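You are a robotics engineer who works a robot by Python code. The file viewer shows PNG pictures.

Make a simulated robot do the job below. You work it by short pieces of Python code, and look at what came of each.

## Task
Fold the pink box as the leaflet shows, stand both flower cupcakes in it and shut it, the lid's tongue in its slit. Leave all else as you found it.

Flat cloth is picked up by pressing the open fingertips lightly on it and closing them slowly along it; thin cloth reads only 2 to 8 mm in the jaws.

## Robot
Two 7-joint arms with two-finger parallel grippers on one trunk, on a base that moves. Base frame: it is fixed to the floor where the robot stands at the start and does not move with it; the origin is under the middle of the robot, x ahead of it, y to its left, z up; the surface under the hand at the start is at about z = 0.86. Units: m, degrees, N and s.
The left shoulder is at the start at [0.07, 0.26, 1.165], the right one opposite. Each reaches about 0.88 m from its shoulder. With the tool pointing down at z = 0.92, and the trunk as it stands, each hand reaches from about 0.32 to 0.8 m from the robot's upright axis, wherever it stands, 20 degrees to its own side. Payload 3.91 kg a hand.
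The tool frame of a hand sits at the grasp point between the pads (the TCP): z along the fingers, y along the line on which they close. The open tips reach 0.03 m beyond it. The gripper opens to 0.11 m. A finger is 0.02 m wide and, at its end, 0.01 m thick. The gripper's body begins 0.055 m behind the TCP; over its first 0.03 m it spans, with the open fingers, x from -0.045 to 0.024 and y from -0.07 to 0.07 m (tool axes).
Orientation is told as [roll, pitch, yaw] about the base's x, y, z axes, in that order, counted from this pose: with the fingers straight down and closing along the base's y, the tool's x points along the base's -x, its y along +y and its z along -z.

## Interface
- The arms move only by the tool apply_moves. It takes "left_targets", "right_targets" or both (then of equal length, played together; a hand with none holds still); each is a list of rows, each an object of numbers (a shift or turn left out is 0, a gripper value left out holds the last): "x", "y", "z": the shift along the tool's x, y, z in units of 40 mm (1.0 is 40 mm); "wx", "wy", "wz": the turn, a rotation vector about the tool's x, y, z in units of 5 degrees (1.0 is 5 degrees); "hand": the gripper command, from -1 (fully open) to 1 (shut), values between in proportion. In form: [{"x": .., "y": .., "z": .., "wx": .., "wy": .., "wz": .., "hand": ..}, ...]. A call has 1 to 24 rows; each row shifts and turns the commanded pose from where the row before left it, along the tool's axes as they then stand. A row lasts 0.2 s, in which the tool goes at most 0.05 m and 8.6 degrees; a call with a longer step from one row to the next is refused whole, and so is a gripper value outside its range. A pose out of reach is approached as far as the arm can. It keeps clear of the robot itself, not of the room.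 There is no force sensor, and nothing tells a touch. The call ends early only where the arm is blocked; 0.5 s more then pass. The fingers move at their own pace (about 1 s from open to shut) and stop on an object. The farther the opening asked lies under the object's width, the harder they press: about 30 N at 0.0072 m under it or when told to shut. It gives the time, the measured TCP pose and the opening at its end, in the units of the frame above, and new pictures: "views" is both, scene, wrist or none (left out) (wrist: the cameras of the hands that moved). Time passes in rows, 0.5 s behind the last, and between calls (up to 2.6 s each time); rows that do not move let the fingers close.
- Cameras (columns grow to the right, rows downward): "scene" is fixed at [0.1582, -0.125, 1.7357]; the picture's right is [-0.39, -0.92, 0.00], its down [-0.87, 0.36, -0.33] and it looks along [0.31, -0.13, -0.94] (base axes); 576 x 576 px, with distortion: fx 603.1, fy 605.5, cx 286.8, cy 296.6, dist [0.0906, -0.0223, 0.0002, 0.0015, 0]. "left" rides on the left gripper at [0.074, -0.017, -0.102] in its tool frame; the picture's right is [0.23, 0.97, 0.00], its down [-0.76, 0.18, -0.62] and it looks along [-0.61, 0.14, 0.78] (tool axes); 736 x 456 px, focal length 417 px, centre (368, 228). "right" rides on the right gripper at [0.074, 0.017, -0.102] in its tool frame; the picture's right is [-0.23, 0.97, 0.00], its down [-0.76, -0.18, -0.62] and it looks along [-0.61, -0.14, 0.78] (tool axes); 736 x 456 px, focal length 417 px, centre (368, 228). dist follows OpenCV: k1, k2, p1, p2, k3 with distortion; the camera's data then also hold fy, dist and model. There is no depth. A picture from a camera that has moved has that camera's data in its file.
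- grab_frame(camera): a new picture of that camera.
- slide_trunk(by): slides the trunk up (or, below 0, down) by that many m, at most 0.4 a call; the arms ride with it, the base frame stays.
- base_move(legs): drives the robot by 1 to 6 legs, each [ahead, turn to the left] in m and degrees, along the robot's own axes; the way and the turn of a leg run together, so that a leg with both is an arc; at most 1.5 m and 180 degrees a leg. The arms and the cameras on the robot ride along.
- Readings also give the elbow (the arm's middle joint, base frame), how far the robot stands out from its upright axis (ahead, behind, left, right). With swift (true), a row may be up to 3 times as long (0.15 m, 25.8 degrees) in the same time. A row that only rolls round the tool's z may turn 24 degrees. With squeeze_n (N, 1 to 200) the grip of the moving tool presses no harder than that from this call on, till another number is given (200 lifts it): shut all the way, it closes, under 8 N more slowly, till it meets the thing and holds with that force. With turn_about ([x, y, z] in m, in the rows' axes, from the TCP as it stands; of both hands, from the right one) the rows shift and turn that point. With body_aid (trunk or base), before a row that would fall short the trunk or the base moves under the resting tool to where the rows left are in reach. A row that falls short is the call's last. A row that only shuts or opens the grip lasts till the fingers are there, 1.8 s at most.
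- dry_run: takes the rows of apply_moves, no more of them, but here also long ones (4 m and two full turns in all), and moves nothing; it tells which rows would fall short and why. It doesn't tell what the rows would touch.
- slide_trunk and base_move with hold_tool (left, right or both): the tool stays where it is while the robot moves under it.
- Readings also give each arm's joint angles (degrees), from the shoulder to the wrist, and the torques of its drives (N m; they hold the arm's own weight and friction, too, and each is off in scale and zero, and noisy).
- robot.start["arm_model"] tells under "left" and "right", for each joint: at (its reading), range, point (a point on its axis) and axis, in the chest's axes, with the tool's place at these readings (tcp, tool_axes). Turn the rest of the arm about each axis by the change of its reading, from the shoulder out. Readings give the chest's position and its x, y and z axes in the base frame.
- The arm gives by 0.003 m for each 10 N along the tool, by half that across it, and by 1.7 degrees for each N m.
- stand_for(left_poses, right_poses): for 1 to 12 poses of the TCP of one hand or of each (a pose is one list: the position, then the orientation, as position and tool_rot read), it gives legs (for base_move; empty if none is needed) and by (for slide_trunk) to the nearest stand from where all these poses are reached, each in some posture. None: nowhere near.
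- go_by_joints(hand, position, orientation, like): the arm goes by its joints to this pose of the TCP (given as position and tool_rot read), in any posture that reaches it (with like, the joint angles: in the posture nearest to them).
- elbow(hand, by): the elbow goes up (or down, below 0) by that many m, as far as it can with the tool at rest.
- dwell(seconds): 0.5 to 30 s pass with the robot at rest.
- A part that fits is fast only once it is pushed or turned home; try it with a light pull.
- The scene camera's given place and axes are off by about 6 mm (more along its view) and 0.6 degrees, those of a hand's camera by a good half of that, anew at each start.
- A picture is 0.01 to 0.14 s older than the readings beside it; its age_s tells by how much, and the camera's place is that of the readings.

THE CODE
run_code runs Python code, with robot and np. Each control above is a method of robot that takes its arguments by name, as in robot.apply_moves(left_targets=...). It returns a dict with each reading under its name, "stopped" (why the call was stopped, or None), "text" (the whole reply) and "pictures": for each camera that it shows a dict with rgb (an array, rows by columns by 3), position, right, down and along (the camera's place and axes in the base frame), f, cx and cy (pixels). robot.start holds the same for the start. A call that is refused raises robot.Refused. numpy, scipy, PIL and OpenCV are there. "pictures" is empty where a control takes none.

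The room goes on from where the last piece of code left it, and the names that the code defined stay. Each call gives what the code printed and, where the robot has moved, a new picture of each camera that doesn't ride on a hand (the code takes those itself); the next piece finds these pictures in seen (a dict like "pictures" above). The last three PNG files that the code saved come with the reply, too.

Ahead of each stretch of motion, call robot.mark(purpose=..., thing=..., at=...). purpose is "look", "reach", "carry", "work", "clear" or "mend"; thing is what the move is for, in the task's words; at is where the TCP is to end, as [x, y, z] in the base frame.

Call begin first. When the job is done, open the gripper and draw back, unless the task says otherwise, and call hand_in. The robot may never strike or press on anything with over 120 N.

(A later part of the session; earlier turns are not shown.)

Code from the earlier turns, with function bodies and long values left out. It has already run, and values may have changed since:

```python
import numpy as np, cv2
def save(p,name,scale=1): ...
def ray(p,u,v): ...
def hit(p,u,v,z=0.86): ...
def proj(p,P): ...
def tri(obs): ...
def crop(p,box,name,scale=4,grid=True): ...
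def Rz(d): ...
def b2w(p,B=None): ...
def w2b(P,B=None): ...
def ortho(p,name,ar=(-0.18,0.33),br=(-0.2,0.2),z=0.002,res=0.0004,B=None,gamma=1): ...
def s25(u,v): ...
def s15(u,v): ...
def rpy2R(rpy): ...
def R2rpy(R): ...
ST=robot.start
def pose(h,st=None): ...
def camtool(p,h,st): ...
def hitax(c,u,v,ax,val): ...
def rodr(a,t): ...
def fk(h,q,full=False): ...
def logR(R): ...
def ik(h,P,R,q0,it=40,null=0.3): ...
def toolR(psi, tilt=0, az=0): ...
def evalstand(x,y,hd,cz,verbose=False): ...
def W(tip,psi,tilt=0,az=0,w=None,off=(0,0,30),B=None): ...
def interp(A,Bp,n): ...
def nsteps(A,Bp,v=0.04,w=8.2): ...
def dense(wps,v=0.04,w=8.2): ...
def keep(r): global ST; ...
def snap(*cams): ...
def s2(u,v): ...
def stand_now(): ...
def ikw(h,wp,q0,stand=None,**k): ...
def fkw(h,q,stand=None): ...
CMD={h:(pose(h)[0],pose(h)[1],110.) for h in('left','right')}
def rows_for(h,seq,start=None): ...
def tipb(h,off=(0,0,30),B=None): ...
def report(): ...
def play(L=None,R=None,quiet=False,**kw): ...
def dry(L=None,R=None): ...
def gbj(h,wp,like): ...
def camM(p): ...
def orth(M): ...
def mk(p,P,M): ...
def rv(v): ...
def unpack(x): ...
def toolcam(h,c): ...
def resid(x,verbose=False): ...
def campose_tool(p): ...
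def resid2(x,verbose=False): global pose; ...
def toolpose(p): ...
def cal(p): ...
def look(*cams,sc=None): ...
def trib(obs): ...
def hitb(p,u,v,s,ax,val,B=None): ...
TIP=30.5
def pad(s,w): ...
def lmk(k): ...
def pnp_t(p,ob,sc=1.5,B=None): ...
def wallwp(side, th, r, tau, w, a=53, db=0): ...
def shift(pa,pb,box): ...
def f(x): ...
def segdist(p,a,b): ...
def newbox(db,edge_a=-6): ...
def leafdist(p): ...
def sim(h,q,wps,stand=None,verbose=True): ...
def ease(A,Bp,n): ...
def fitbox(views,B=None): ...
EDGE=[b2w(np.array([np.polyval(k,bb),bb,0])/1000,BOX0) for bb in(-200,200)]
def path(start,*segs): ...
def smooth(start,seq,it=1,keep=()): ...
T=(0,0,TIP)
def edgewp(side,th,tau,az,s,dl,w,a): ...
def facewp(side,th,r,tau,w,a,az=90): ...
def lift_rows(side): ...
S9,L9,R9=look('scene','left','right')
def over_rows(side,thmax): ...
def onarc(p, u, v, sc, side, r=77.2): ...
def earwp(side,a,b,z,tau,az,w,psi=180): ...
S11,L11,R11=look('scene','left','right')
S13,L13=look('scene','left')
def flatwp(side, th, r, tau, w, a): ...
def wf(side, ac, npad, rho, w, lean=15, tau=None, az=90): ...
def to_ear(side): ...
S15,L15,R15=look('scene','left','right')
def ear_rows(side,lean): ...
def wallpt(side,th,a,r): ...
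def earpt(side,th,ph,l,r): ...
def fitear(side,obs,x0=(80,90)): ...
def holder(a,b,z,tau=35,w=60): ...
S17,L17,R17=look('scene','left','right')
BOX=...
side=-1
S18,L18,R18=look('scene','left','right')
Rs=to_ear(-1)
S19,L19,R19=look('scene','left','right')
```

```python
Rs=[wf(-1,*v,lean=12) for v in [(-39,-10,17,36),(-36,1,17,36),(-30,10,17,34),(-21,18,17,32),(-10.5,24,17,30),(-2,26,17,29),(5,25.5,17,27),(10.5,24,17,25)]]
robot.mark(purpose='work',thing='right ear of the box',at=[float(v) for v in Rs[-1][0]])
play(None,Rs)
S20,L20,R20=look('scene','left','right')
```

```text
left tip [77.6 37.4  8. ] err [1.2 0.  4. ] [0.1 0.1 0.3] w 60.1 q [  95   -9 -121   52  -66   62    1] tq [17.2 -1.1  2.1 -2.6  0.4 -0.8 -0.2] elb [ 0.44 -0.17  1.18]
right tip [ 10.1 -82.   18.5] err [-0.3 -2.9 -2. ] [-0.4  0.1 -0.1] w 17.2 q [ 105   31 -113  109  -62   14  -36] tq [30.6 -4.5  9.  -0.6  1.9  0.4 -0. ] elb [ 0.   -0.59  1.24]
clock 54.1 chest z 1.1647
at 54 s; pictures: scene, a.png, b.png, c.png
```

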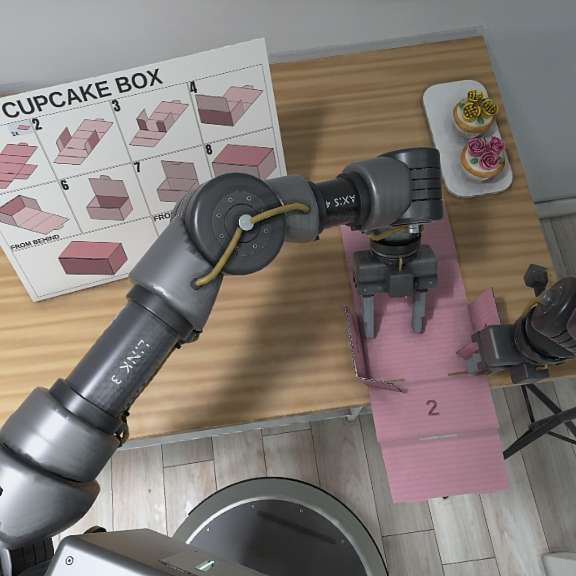

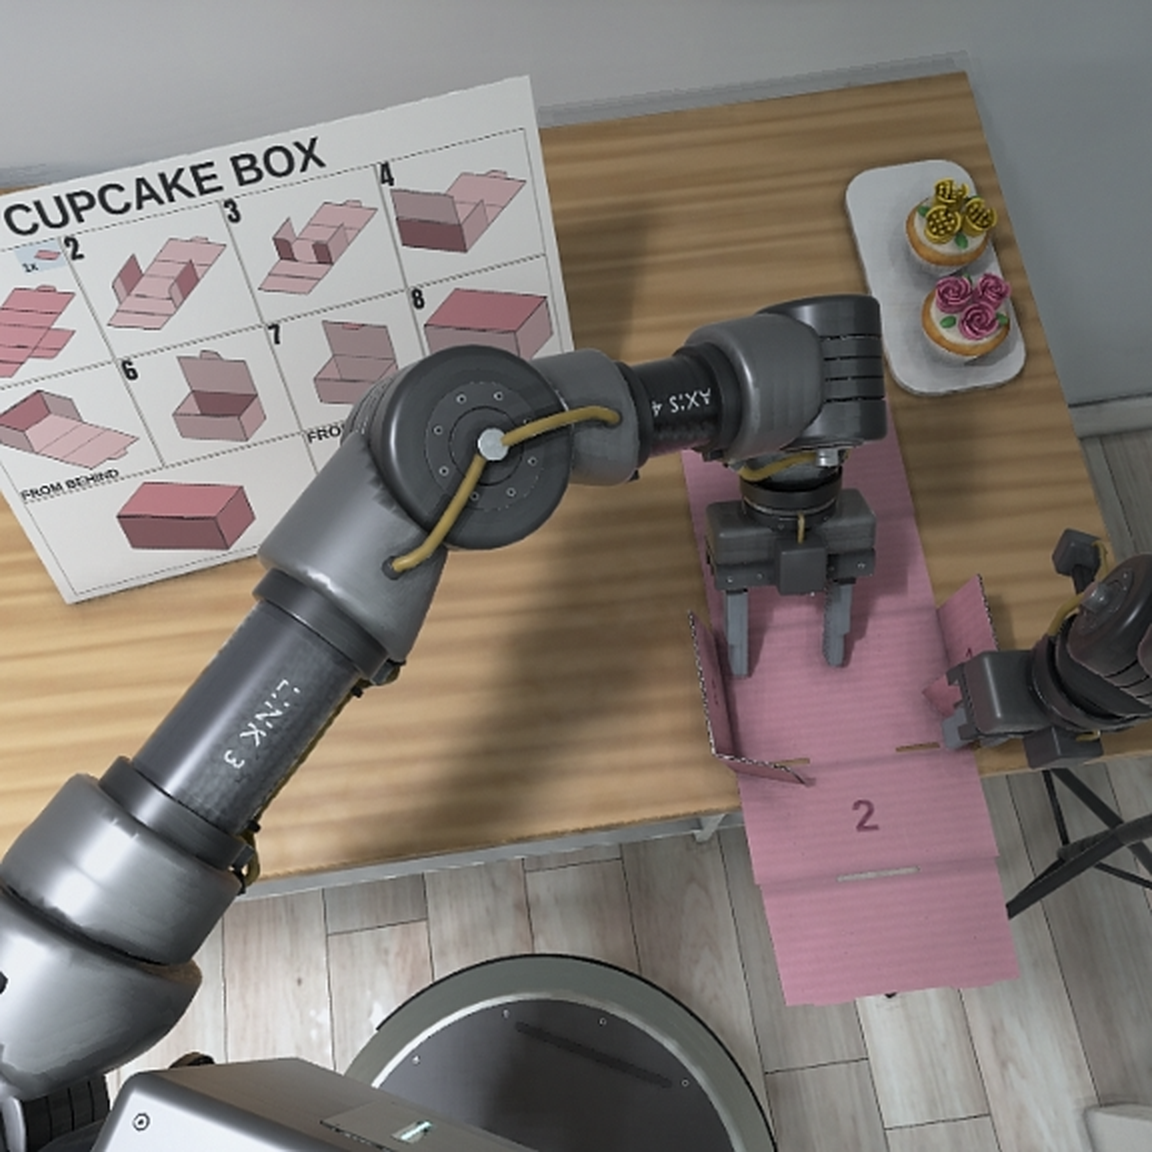

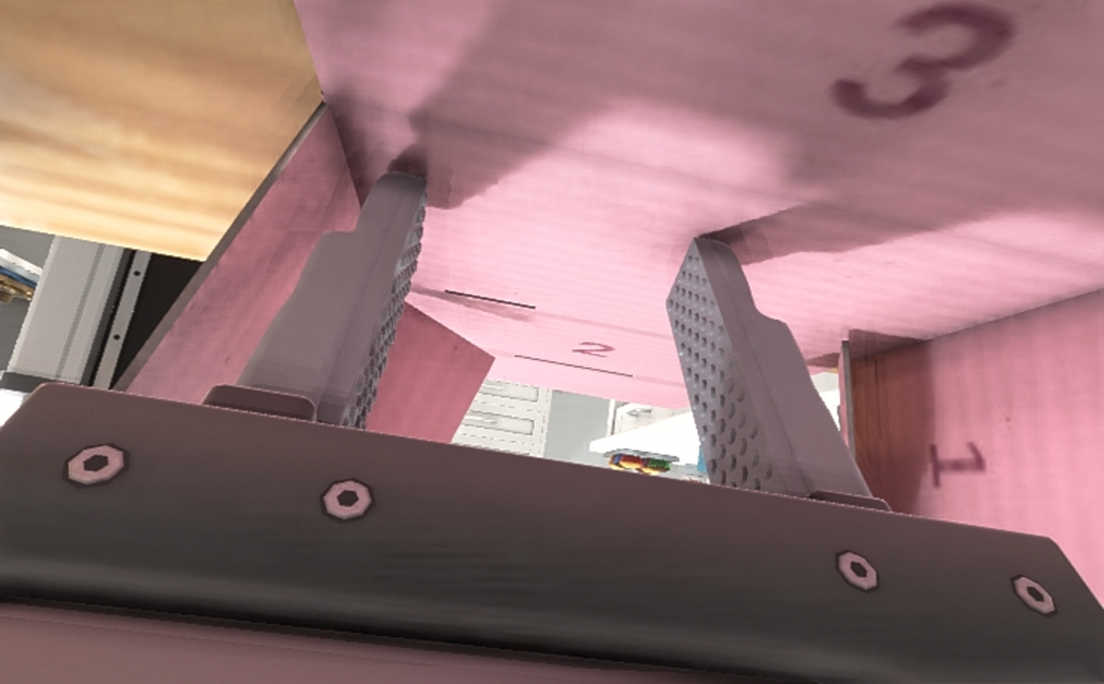

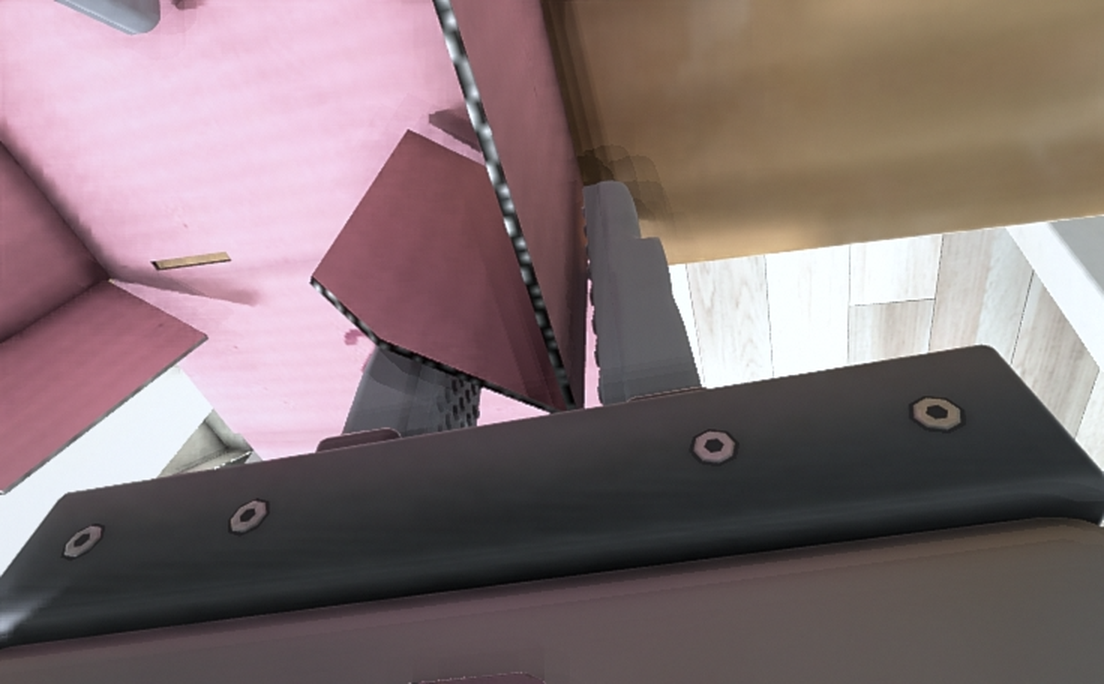

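```python
BOX=fitbox([(S20,2,dict(backR=(934,612),slotOR=(939,744),slotIR=(896,749),innerL=(786,1005),innerR=(1019,974),slitL=(838,879),slitR=(918,870))),(L20,1.5,dict(backL=(325,100),slotOL=(445,291),slotIL=(535,308))),(R20,1.5,dict(slotOL=(152,265),slotIL=(230,257)))])
fitear(-1,[(R20,1.5,(313,281),(49.3,66.8)),(R20,1.5,(409,130),(49.3,2.2)),(R20,1.5,(375,341),(35.7,74.9))],(78,130))
print('edge in blank',w2b(EDGE)*1000,'L',tipb('left',(9,0,TIP)))
def rows_for(h,seq,start=None):
    P,R,w=start or CMD[h];rows=[]
    for P2,R2,w2 in seq:
        dv=R.T@(P2-P)/0.04;rr=np.degrees(logR(R.T@R2))/5
        row={k:float(v) for k,v in zip(('x','y','z','wx','wy','wz'),np.r_[dv,rr])}
        if w2 is not None and abs(w2-w)>=3.2: w=w2     # never ask for tiny changes of the opening
        row['hand']=float(np.clip(1-2*w/110.,-1,1))
        rows.append(row);P,R=P2,R2
    return rows,(P,R,w)
def boxpts(x,y,z,st=3.):
    g=[np.linspace(a,b,max(2,int(abs(b-a)/st)+1)) for a,b in(x,y,z)]
    G=np.stack(np.meshgrid(*g,indexing='ij'),-1)
    m=np.zeros(G.shape[:3],bool);m[[0,-1]]=True;m[:,[0,-1]]=True;m[:,:,[0,-1]]=True
    return G[m]
def handpts(h,w):
    d={}
    for s,n in((1,'f+'),(-1,'f-')):
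        d[n]=np.vstack([boxpts((-10,10),(s*w/2,s*(w/2+7)),(8,30.5),1.5),boxpts((-10,10),(s*w/2,s*(w/2+9.5)),(8,28),1.5),boxpts((-10,10),(s*w/2,s*(w/2+14.5)),(-52,8),1.5),boxpts((-14,14),(s*w/2,s*(w/2+17)),(-60,-52))])
    d['body']=boxpts((-24,24),(-58,58),(-115,-55));d['box']=boxpts((-46,-24),(-16,16),(-90,-56))
    yc=18 if h=='right' else -18
    d['cam']=boxpts((60,100),(yc-18,yc+18),(-130,-92));d['wrist']=boxpts((-42,42),(-42,42),(-235,-115),6)
    return d
def handb(h,wp):
    return {k:w2b(wp[0]+v/1000@wp[1].T)*1000 for k,v in handpts(h,wp[2]).items()}
def frontangle(wp):
    out={}
    for k,X in handb('right',wp).items():
        r=np.hypot(X[:,0]+0.5,X[:,2]-1);m=(np.abs(X[:,1])<np.where(r<80,86.6,83))&(r<163)
        if m.any():
            an=np.degrees(np.arctan2(X[m,2]-1,-(X[m,0]+0.5)));i=an.argmax();out[k]=(round(an[i],1),int(r[m][i]),int(X[m,1][i]))
    return out
WF=30
def fw(beta,r,b,psi,tau,az,w=WF):
    t=np.radians(beta);return W((-0.5-r*np.cos(t)-1.5*np.sin(t),b,1+r*np.sin(t)-1.5*np.cos(t)),psi,tau,az,w=w,off=(0,-(w/2+8),29.5))
raise_=[fw(-22,58,-98,112,42,-108),fw(-26,60,-76,104,44,-110),fw(-12,60,-72,97,45,-113),fw(3,60,-70,92,45,-118),fw(19,60,-69,90,45,-126),fw(35,60,-68,90,44,-136),fw(50,61,-66,90,43,-147),fw(64,62,-62,90,41,-158),fw(78,64,-56,90,38,-169),fw(90,66,-50,90,35,-180)]
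for wp in raise_: print(frontangle(wp))
def bk(a,z,b=-45,tau=35,w=WF,az=180): return W((a,b,z),90,tau,az,w=w,off=(0,-(w/2+8),29.5))
def fr(a,z,tau,w,b=-45): return W((a,b,z),90,tau,180,w=w,off=(0,w/2,TIP))
fold=[bk(-1.5,82),bk(4,92),bk(13,98),bk(22,95),fr(-2.6,68,35,30),fr(-2.6,55,25,30),fr(-2.6,40,12,30),fr(-2.6,25,0,30)]
for cz in(1.165,1.24):
    sim('right',ST['right_joint angles'],[CMD['right'],W((-50,-110,15),140,30,-100)]+raise_[::3]+fold[::2],stand_now()[:3]+(cz,))
    sim('left',ST['left_joint angles'],[CMD['left'],CMD['left']],stand_now()[:3]+(cz,))
```

```text
shift in old frame [ 1.5 -2.8  0. ] dyaw 1.30 rms 1.15 {'o': array([ 0.2518, -0.3773,  0.8589]), 'yaw': np.float64(-16.03770476475651)} [-0.1 -0.   0.   0.7 -0.  -0.5  0.3  0.2  0. ]
wall, ear [ 82.3 130. ] [-1.2 -2.1 -1.5  3.1  0.7 -1.3]
edge in blank [[ -15.7611 -197.6864    0.    ]
 [ -25.7249  203.5529    0.    ]] L [83.703  38.3341  2.012 ]
{}
{'f+': (np.float64(-15.0), 98, -82), 'f-': (np.float64(0.4), 57, -85)}
{'f+': (np.float64(-0.4), 104, -82), 'f-': (np.float64(15.9), 66, -86)}
{'f+': (np.float64(11.0), 111, -82), 'f-': (np.float64(28.5), 77, -86)}
{'f+': (np.float64(20.2), 119, -82), 'f-': (np.float64(37.6), 85, -82), 'box': (np.float64(44.3), 149, -81)}
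{'f+': (np.float64(28.5), 128, -82), 'f-': (np.float64(47.3), 102, -82), 'body': (np.float64(34.0), 154, -82), 'box': (np.float64(47.6), 162, -72)}
{'f+': (np.float64(37.3), 156, -81), 'f-': (np.float64(54.8), 84, -65), 'body': (np.float64(65.1), 150, -79), 'box': (np.float64(50.4), 160, -55)}
{'f+': (np.float64(42.0), 153, -67), 'f-': (np.float64(64.3), 86, -58), 'body': (np.float64(69.6), 155, -62), 'box': (np.float64(54.6), 155, -37)}
{'f+': (np.float64(48.2), 149, -51), 'f-': (np.float64(77.4), 64, -66), 'body': (np.float64(75.8), 152, -82), 'box': (np.float64(60.6), 150, -20)}
{'f+': (np.float64(54.5), 144, -39), 'f-': (np.float64(89.0), 68, -49), 'body': (np.float64(82.2), 156, -26), 'box': (np.float64(66.9), 143, -4)}
right 0 err 0.000 margin 22 pole 0.19 leaf 0.43 [  96   53 -105  113  -57   20  -13] elb [-0.13 -0.62  1.18] wrist(robot) [ 0.48 -0.34  1.06]
right 1 err 0.000 margin 29 pole 0.19 leaf 0.51 [  81   61 -101  113  -45   20    4] elb [-0.19 -0.61  1.13] wrist(robot) [ 0.44 -0.38  0.99]
right 2 err 0.000 margin 18 pole 0.21 leaf 0.53 [ 77  66 -95 125 -40  10  28] elb [-0.22 -0.6   1.12] wrist(robot) [ 0.39 -0.36  1.01]
right 3 err 0.000 margin 3 pole 0.26 leaf 0.53 [ 79  66 -92 141 -42 -19  36] elb [-0.22 -0.61  1.13] wrist(robot) [ 0.34 -0.32  1.05]
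right 4 err 0.026 margin 0 pole 0.21 leaf 0.46 [ 102   33 -106  144  -74  -37   86] elb [-0.   -0.59  1.23] wrist(robot) [ 0.35 -0.22  1.09]
right 5 err 0.033 margin 0 pole 0.22 leaf 0.46 [ 107   31 -108  144  -72  -35   89] elb [ 0.   -0.59  1.25] wrist(robot) [ 0.35 -0.21  1.11]
right 6 err 0.013 margin 0 pole 0.22 leaf 0.47 [ 109   31 -108  144  -70  -31   86] elb [-0.   -0.58  1.27] wrist(robot) [ 0.35 -0.21  1.12]
right 7 err 0.000 margin 1 pole 0.22 leaf 0.46 [ 108   31 -108  142  -68  -32   82] elb [ 0.   -0.58  1.26] wrist(robot) [ 0.36 -0.2   1.12]
right 8 err 0.000 margin 7 pole 0.22 leaf 0.41 [ 108   25 -109  124  -67   -4   71] elb [ 0.04 -0.57  1.26] wrist(robot) [ 0.43 -0.16  1.12]
left 0 err 0.000 margin 13 pole 0.49 leaf 0.19 [  95  -10 -122   53  -64   62    2] elb [ 0.44 -0.17  1.18] wrist(robot) [0.62 0.02 1.04]
right 0 err 0.000 margin 26 pole 0.19 leaf 0.43 [  85   51 -106  108  -53   15  -19] elb [-0.12 -0.62  1.21] wrist(robot) [ 0.48 -0.34  1.06]
right 1 err 0.000 margin 33 pole 0.18 leaf 0.51 [  70   58 -100  105  -42   17   -4] elb [-0.17 -0.61  1.16] wrist(robot) [ 0.44 -0.38  0.99]
right 2 err 0.000 margin 26 pole 0.20 leaf 0.53 [ 64  63 -94 118 -36   7  18] elb [-0.21 -0.6   1.15] wrist(robot) [ 0.39 -0.36  1.01]
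right 3 err 0.000 margin 10 pole 0.25 leaf 0.53 [ 63  64 -90 134 -32 -23  20] elb [-0.22 -0.6   1.15] wrist(robot) [ 0.34 -0.32  1.05]
right 4 err 0.000 margin 3 pole 0.22 leaf 0.47 [  85   35 -105  141  -72  -50   73] elb [-0.02 -0.6   1.21] wrist(robot) [ 0.33 -0.22  1.09]
right 5 err 0.000 margin 1 pole 0.21 leaf 0.48 [  90   33 -107  143  -73  -48   79] elb [ 0.   -0.6   1.23] wrist(robot) [ 0.33 -0.21  1.11]
right 6 err 0.000 margin 2 pole 0.21 leaf 0.47 [  93   32 -107  141  -71  -44   78] elb [ 0.01 -0.59  1.25] wrist(robot) [ 0.34 -0.21  1.12]
right 7 err 0.000 margin 6 pole 0.21 leaf 0.46 [  92   32 -106  137  -68  -44   73] elb [ 0.   -0.6   1.24] wrist(robot) [ 0.36 -0.2   1.12]
right 8 err 0.000 margin 11 pole 0.21 leaf 0.41 [  95   25 -108  120  -69  -15   66] elb [ 0.05 -0.58  1.26] wrist(robot) [ 0.43 -0.16  1.12]
left 0 err 0.000 margin 9 pole 0.49 leaf 0.19 [  87  -13 -129   44  -59   62    0] elb [ 0.42 -0.18  1.2 ] wrist(robot) [0.62 0.02 1.04]
at 54 s; pictures: none, as the robot has not moved
```

```python
Bold=BOX
Bn={'o':b2w([0.032,0,0]),'yaw':BOX['yaw']}
rel=[wf(-1,-4,24,18,32,lean=12),wf(-1,-24,22,19,32,lean=14)]
BOX=Bn
def raise_rows():
    return [fw(-12,62,-72,97,45,-112),fw(3,62,-71,92,45,-114),fw(19,62,-71,90,46,-117),fw(35,62,-70,90,47,-123),fw(50,62,-68,90,47,-132),fw(63,63,-62,90,45,-143),fw(74,64,-54,90,42,-155),fw(83,65,-45,90,38,-167),fw(90,66,-36,90,35,-180)]
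raise_=raise_rows()
for wp in raise_: print(frontangle(wp))
app=path(rel[-1],(W((-85,-108,24),150,24,-95,w=30,off=T),4),(W((-80,-122,0),126,36,-102,w=30,off=T),3),(fw(-22,63,-98,110,42,-107),2),(fw(-24,63,-76,102,44,-110),1))
app=smooth(rel[-1],app)
for wp in app: print(np.round(w2b(wp[0]+wp[1][:,2]*.03)*1000),frontangle(wp))
fold=[bk(-1.5,82,-30),bk(4,92,-30),bk(13,98,-30),bk(22,95,-30),fr(-2.6,68,35,30,-30),fr(-2.6,55,25,30,-30),fr(-2.6,40,12,30,-30),fr(-2.6,25,0,30,-30)]
sim('right',ST['right_joint angles'],[CMD['right'],app[4]]+raise_[::2]+fold[::2])
Lend=holder(83.5,38,-3,38)
sim('left',ST['left_joint angles'],[CMD['left'],Lend])
Rs=rel+app
Ls=[CMD['left']]*3+ease(CMD['left'],Lend,5);Ls+=[Ls[-1]]*(len(Rs)-len(Ls))
dry(Ls,Rs)
dry(None,Rs[::2]+raise_[::2]+fold)
BOX=Bold
```

```text
{'f+': (np.float64(-1.0), 105, -82), 'f-': (np.float64(15.2), 67, -86)}
{'f+': (np.float64(10.9), 111, -82), 'f-': (np.float64(27.4), 75, -86)}
{'f+': (np.float64(19.5), 114, -82), 'f-': (np.float64(36.7), 79, -82)}
{'f+': (np.float64(27.5), 117, -82), 'f-': (np.float64(47.3), 88, -82), 'box': (np.float64(43.6), 160, -82)}
{'f+': (np.float64(34.5), 122, -82), 'f-': (np.float64(55.8), 84, -72), 'box': (np.float64(52.8), 161, -77)}
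{'f+': (np.float64(42.3), 153, -82), 'f-': (np.float64(64.1), 87, -63), 'body': (np.float64(70.1), 154, -81), 'box': (np.float64(55.5), 159, -56)}
{'f+': (np.float64(46.0), 150, -62), 'f-': (np.float64(73.5), 62, -64), 'body': (np.float64(73.6), 151, -81), 'box': (np.float64(58.7), 156, -33)}
{'f+': (np.float64(50.5), 147, -41), 'f-': (np.float64(82.4), 65, -55), 'body': (np.float64(78.2), 151, -82), 'box': (np.float64(62.9), 150, -11)}
{'f+': (np.float64(54.5), 144, -22), 'f-': (np.float64(89.0), 68, -29), 'body': (np.float64(82.2), 156, -33), 'box': (np.float64(66.9), 143, -2)}
[-64. -91.  22.] {'f-': (np.float64(62.2), 105, -82), 'body': (np.float64(78.7), 161, -75)}
[-71. -97.  23.] {'f-': (np.float64(49.7), 82, -82), 'body': (np.float64(76.1), 136, -82)}
[ -78. -102.   24.] {'f-': (np.float64(37.1), 95, -82), 'body': (np.float64(63.9), 136, -82)}
[ -83. -108.   23.] {}
[ -84. -112.   18.] {}
[ -83. -115.   12.] {}
[ -82. -119.    6.] {}
[ -80. -119.   -2.] {}
[ -80. -112.  -17.] {}
[-79. -98. -30.] {'f-': (np.float64(-15.1), 64, -86)}
[-79. -77. -35.] {'f+': (np.float64(-13.0), 101, -82), 'f-': (np.float64(1.0), 60, -85)}
right 0 err 0.000 margin 22 pole 0.20 leaf 0.43 [  98   51 -107  113  -59   20  -15] elb [-0.12 -0.62  1.19] wrist(robot) [ 0.48 -0.33  1.07]
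right 1 err 0.000 margin 27 pole 0.19 leaf 0.50 [ 78  59 -97 116 -42  16  23] elb [-0.18 -0.61  1.12] wrist(robot) [ 0.44 -0.35  0.99]
right 2 err 0.000 margin 22 pole 0.22 leaf 0.51 [ 79  62 -94 121 -41  13  33] elb [-0.19 -0.61  1.13] wrist(robot) [ 0.43 -0.35  1.02]
right 3 err 0.000 margin 15 pole 0.23 leaf 0.51 [ 79  64 -91 128 -38   0  33] elb [-0.2  -0.61  1.13] wrist(robot) [ 0.4  -0.33  1.04]
right 4 err 0.000 margin 5 pole 0.26 leaf 0.48 [ 84  54 -91 138 -50 -26  46] elb [-0.14 -0.62  1.14] wrist(robot) [ 0.37 -0.27  1.07]
right 5 err 0.000 margin 2 pole 0.21 leaf 0.44 [ 101   29 -104  141  -73  -36   83] elb [ 0.02 -0.58  1.22] wrist(robot) [ 0.35 -0.19  1.09]
right 6 err 0.000 margin 1 pole 0.21 leaf 0.44 [ 105   28 -105  142  -73  -33   86] elb [ 0.03 -0.58  1.25] wrist(robot) [ 0.35 -0.19  1.11]
right 7 err 0.000 margin 4 pole 0.22 leaf 0.44 [ 107   28 -105  140  -71  -30   83] elb [ 0.02 -0.57  1.26] wrist(robot) [ 0.37 -0.18  1.12]
right 8 err 0.000 margin 8 pole 0.21 leaf 0.43 [ 106   27 -105  136  -69  -30   80] elb [ 0.03 -0.58  1.25] wrist(robot) [ 0.38 -0.17  1.12]
right 9 err 0.000 margin 13 pole 0.22 leaf 0.38 [ 106   21 -108  117  -69   -3   69] elb [ 0.06 -0.56  1.26] wrist(robot) [ 0.45 -0.14  1.12]
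left 0 err 0.000 margin 10 pole 0.50 leaf 0.17 [  95  -13 -133   43  -60   72    0] elb [ 0.42 -0.18  1.18] wrist(robot) [0.64 0.03 1.04]
every row is in reach
every row is in reach
at 54 s; pictures: scene
```

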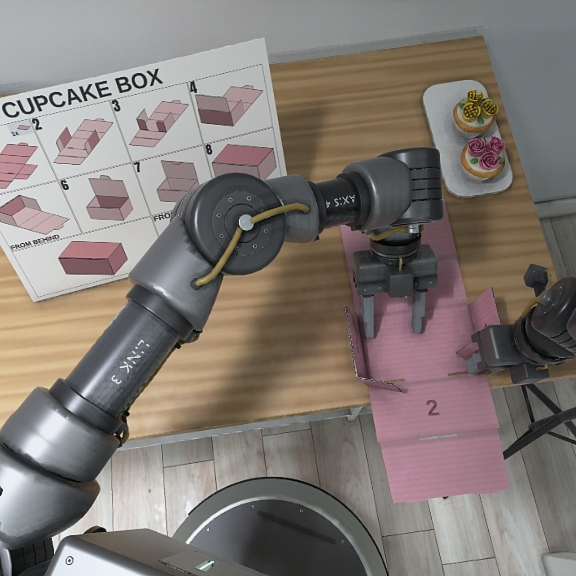

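```python
EN=np.r_[(EDGE[1]-EDGE[0])[[1,0]]*[1,-1],0];EN/=np.linalg.norm(EN)
def tableclear(h,wp):
    out=(1e9,None)
    for k,v in handpts(h,wp[2]).items():
        X=wp[0]+v/1000@wp[1].T;dz=X[:,2]-BOX['o'][2];de=-(X-EDGE[0])@EN
        dist=np.where((dz<0)&(de<0),np.maximum(dz,de),np.hypot(np.maximum(dz,0),np.maximum(de,0)))
        if dist.min()<out[0]: out=(dist.min(),k)
    return round(out[0]*1000,1),out[1]
BOX=Bn
app=path(rel[-1],(W((-87,-108,24),150,24,-95,w=30,off=T),4),(W((-85,-124,0),126,36,-102,w=30,off=T),3),(fw(-20,68,-100,110,42,-107),2))
app=smooth(rel[-1],app)
raise_=[fw(-23,68,-76,102,44,-110),fw(-11,66,-72,97,45,-112),fw(4,62,-71,92,45,-114),fw(19,60,-71,90,46,-117),fw(35,59,-70,90,47,-123),fw(50,60,-68,90,47,-132),fw(63,62,-62,90,45,-143),fw(74,64,-54,90,42,-155),fw(83,65,-45,90,38,-167),fw(90,66,-36,90,35,-180)]
print([tableclear('right',wp) for wp in app+raise_])
Rs=rel+app
Ls=[CMD['left']]*3+ease(CMD['left'],Lend,5);Ls+=[Ls[-1]]*(len(Rs)-len(Ls))
if min(tableclear('right',wp)[0] for wp in app)>5:
    robot.mark(purpose='reach',thing='front wall of the box',at=[float(v) for v in Rs[-1][0]])
    play(Ls,Rs)
    S21,L21,R21=look('scene','left','right')
```

```text
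[(np.float64(16.4), 'f+'), (np.float64(23.2), 'f+'), (np.float64(30.7), 'f-'), (np.float64(32.2), 'f-'), (np.float64(29.0), 'f-'), (np.float64(23.3), 'f-'), (np.float64(17.8), 'f-'), (np.float64(12.0), 'f-'), (np.float64(9.5), 'f-'), (np.float64(8.6), 'f-'), (np.float64(8.0), 'f-'), (np.float64(11.1), 'f-'), (np.float64(9.4), 'f-'), (np.float64(13.3), 'f-'), (np.float64(24.0), 'f-'), (np.float64(29.1), 'f+'), (np.float64(28.6), 'f+'), (np.float64(31.3), 'f+'), (np.float64(36.2), 'f+'), (np.float64(40.4), 'f+')]
left tip [74.2 36.6  9. ] err [-2.3 -1.5  5.9] [ 0.   0.5 -0.2] w 59.9 q [  96  -13 -132   44  -61   73    0] tq [18.6  2.8 -0.6 -3.9  0.1 -2.3 -0.1] elb [ 0.42 -0.18  1.18]
right tip [ -86.  -104.3  -32.9] err [-1.6 -0.1  0.4] [-0.  -0.2  0.1] w 32.2 q [  86   58 -108  110  -42   22    8] tq [23.8  0.8  7.1  1.2  0.9  0.4 -0.1] elb [-0.16 -0.62  1.14]
clock 57.9 chest z 1.1643
at 58 s; pictures: scene, a.png, b.png, c.png
```

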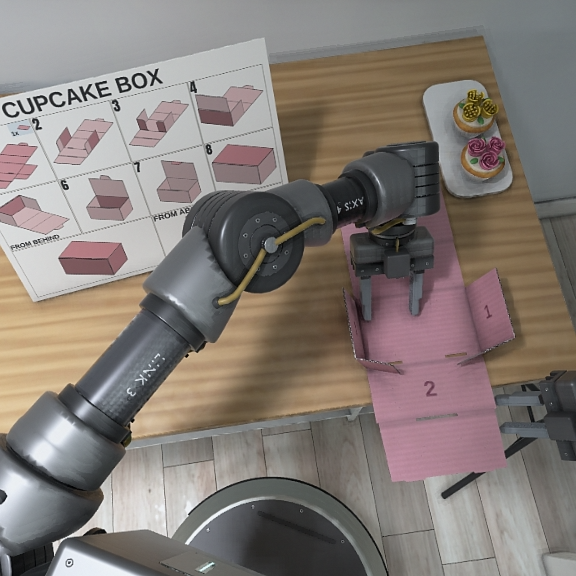

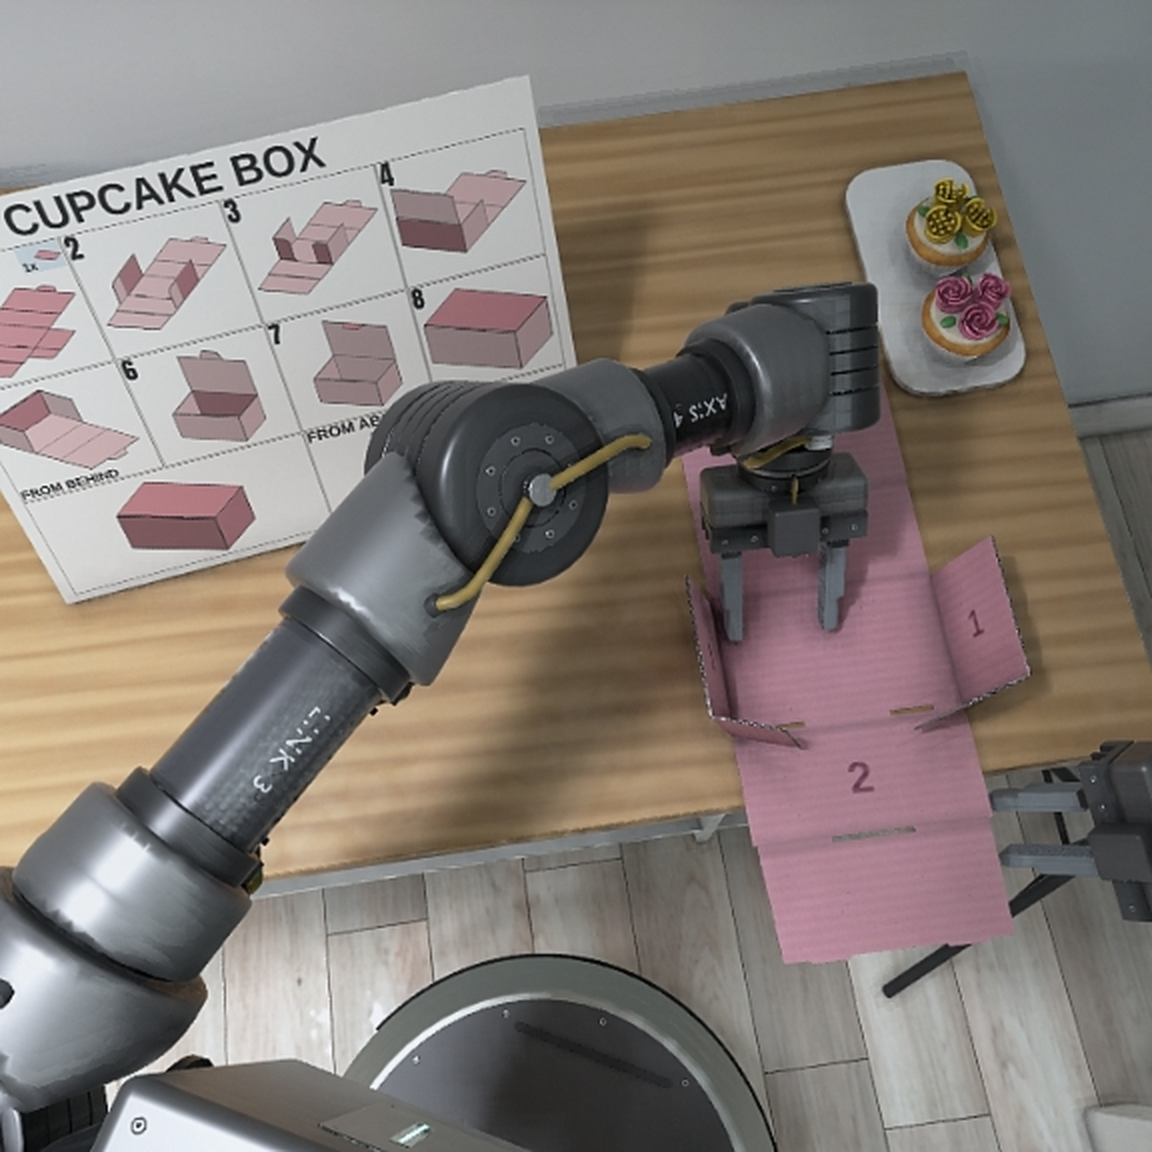

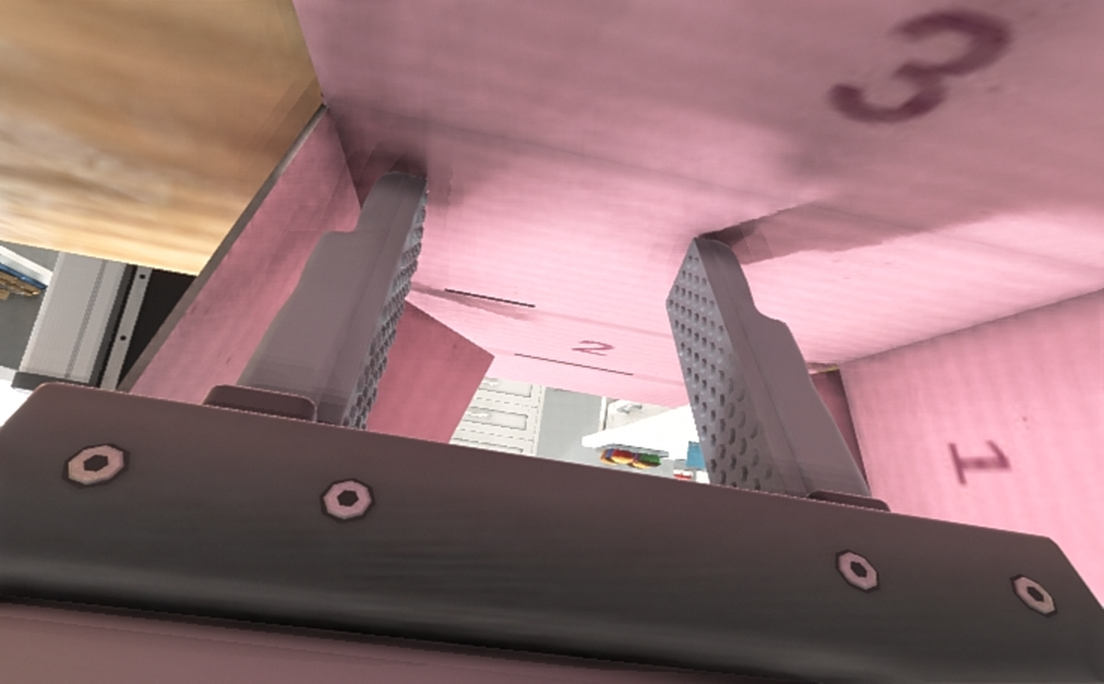

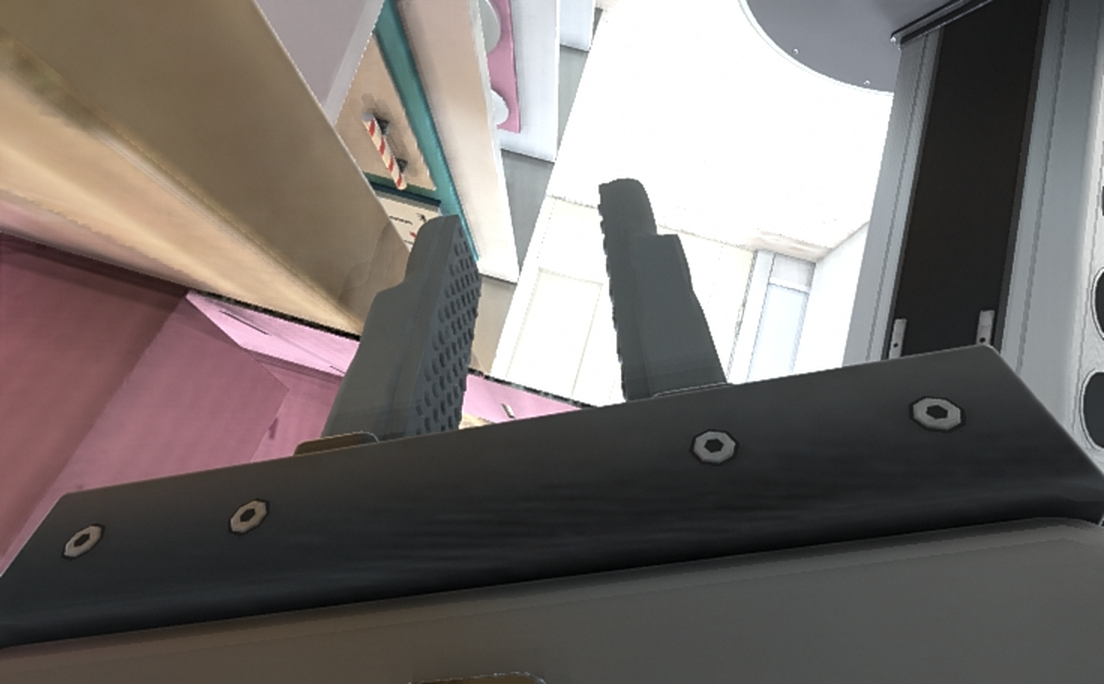

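```python
BOX=fitbox([(S21,2,dict(backR=(929,576),slotOR=(933,708),slotIR=(890,713),innerL=(783,963),innerR=(1014,934),slitL=(833,838),slitR=(915,830))),(L21,1.5,dict(backL=(325,103),slotOL=(445,290),slotIL=(534,307)))])
print(onarc(S21,992,537,2,-1)[0],onarc(S21,688,578,2,1)[0])
fitear(-1,[(S21,2,(1029,674),(0,76)),(S21,2,(916,728),(49.3,2.2)),(R21,1.5,(290,391),(49.3,2.2))],(75,70))
WF=32
raise_=[fw(*v,w=WF) for v in[(-23,68,-76,102,44,-110),(-11,66,-72,97,45,-112),(4,62,-71,92,45,-114),(19,60,-71,90,46,-117),(35,59,-70,90,47,-123),(50,60,-68,90,47,-132),(63,62,-62,90,45,-143),(73,64,-54,90,42,-154),(82,65,-45,90,38,-166),(88,66,-36,90,35,-178)]]
print([tableclear('right',wp)[0] for wp in raise_],[round(np.degrees(np.linalg.norm(logR(a[1].T@b[1]))),1) for a,b in zip([CMD['right']]+raise_,raise_)])
Rs=dense([CMD['right']]+raise_,0.048,8.55)
dry(None,Rs)
robot.mark(purpose='work',thing='front wall of the box',at=[float(v) for v in Rs[-1][0]])
play(None,Rs)
S22,L22,R22=look('scene','left','right')
```

```text
shift in old frame [-4.3 -1.9  0. ] dyaw 0.56 rms 0.77 {'o': array([ 0.278 , -0.3868,  0.8589]), 'yaw': np.float64(-15.481145141079148)} [-0.1 -0.  -0.   0.4  0.1 -1.7]
(72.8, array([ 106.3, -109.3,   74.7])) (71.8, array([103.8, 110.7,  74.2]))
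wall, ear [71.3 72.4] [ 1.   2.1  0.1  0.7 -0.2 -0.6]
[np.float64(11.5), np.float64(14.7), np.float64(12.9), np.float64(15.3), np.float64(24.9), np.float64(32.3), np.float64(30.5), np.float64(31.1), np.float64(34.8), np.float64(38.9)] [np.float64(7.3), np.float64(4.7), np.float64(4.6), np.float64(2.6), np.float64(4.8), np.float64(7.2), np.float64(8.8), np.float64(8.7), np.float64(9.1), np.float64(8.1)]
every row is in reach
left tip [81.8 38.7  8.9] err [ 0.4 -0.4  5.9] [0.  0.1 0. ] w 59.7 q [  96  -13 -133   44  -61   73    0] tq [17.7 -0.8  1.4 -2.8  0.4 -1.3 -0.1] elb [ 0.43 -0.18  1.18]
right tip [-25.  -32.8  53.7] err [-1.5  3.   0.9] [ 0.5 -0.3 -0.4] w 31.9 q [ 105   31 -111  142  -65  -37   80] tq [27.2 -1.4  5.6 -0.8  0.  -0.5 -0. ] elb [ 0.01 -0.59  1.24]
clock 61.0 chest z 1.1653
at 61 s; pictures: scene, a.png, b.png, c.png
```

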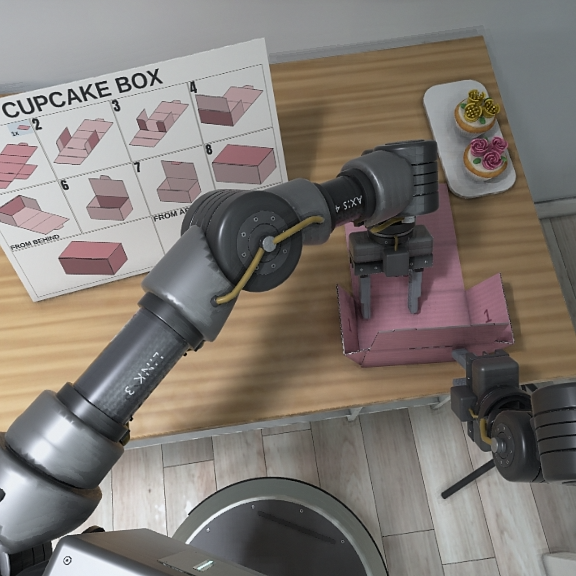

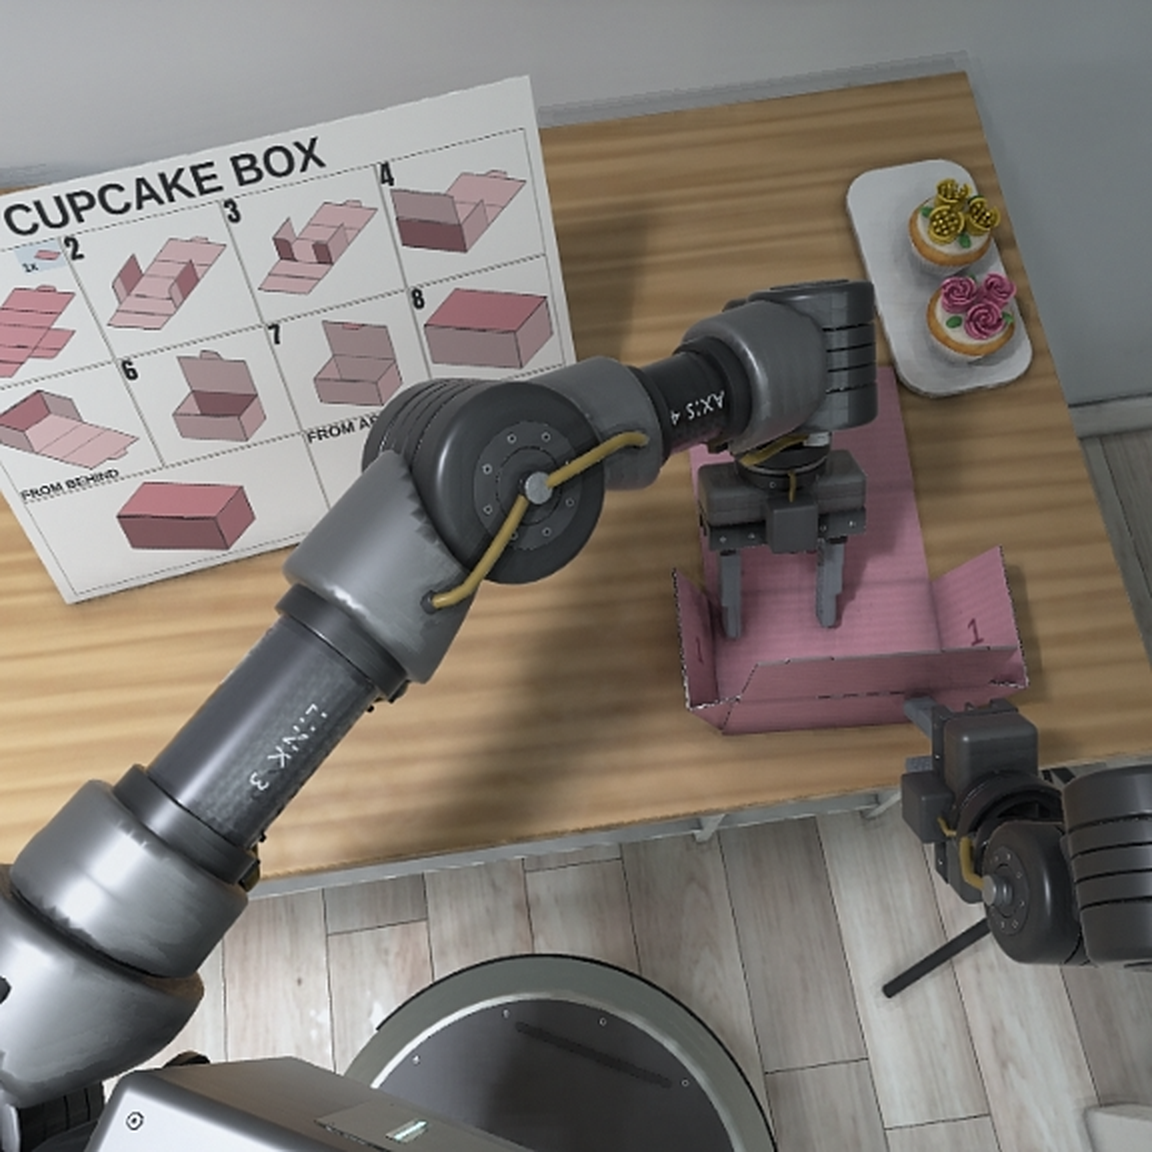

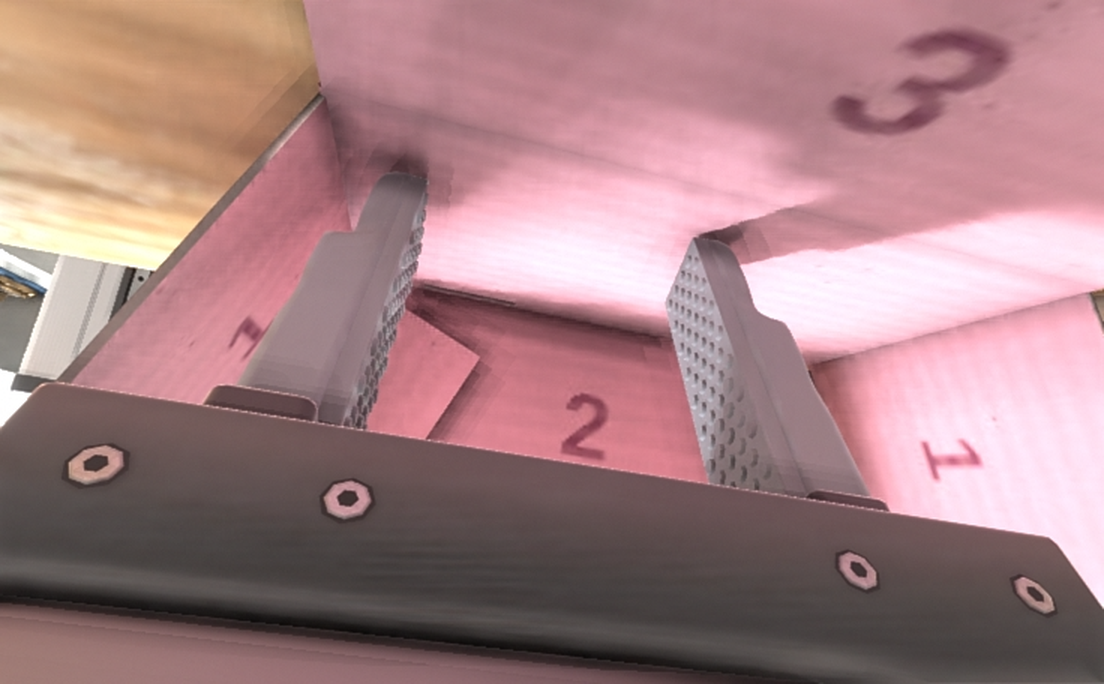

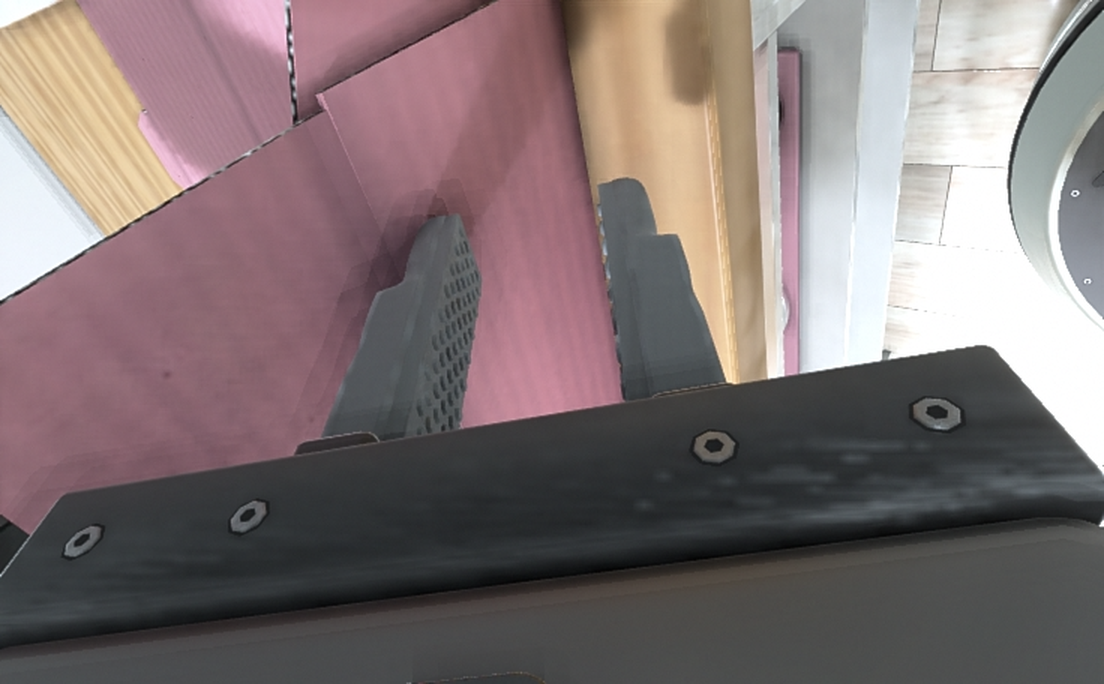

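```python
BOX=fitbox([(S22,2,{'backR':(930,584),'lidR':(891,367),(-1.5,86.4,0):(722,734)}),(L22,1.5,dict(backL=(319,93),backR=(1091,293),slotIL=(516,303)))])
print('R wall',onarc(S22,1002,546,2,-1)[0],onarc(S22,1026,684,2,-1)[0],onarc(R22,291,50,1.5,-1)[0])
print('L wall',onarc(S22,674,570,2,1)[0],onarc(S22,690,708,2,1)[0])
fitear(1,[(S22,2,(690,708),(0,76)),(L22,1.5,(481,357),(49.3,2.2))],(65,90))
print('front top corner',hitb(R22,319,95,1.5,1,-86.4),'inner top',hitb(S22,757,662,2,1,80.2),hitb(S22,1019,645,2,1,-80.2))
print('R back tip',tipb('right',(0,-24,29.5)),'L',tipb('left',(9,0,TIP)))
print('plate',shift(S21,S22,(470,170,520,200)),shift(S21,S22,(415,75,470,110)))
crop(S22,(325,255,525,385),'a.png',6);crop(R22,(130,0,330,130),'b.png',6);crop(S22,(410,70,530,210),'c.png',7)
```

```text
shift in old frame [0.  8.6 0. ] dyaw -3.27 rms 0.56 {'o': array([ 0.2803, -0.3785,  0.8589]), 'yaw': np.float64(-18.75053910937482)} [-0.1 -0.   0.   0.4  0.3 -0.4]
R wall (65.3, array([ 106.8, -118.8,   71. ])) (68.2, array([   4.5, -115.2,   72.6])) (83.7, array([  7.1, -95. ,  77.6]))
L wall (66.8, array([105.5, 116.9,  71.8])) (67.6, array([  3.3, 115.9,  72.3]))
wall, ear [67.6 89.7] [ 0.4  1.5 -2.8 -1.9]
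front top corner [  4.1 -86.4  77.8] inner top [  9.4  80.2 156.1] [  7.1 -80.2 163.3]
R back tip [ -3.341  -42.0629  67.9633] L [86.6985 35.0219  2.9119]
plate [ 2.81 -0.14] [0.92 0.29]
at 61 s; pictures: a.png, b.png, c.png
```

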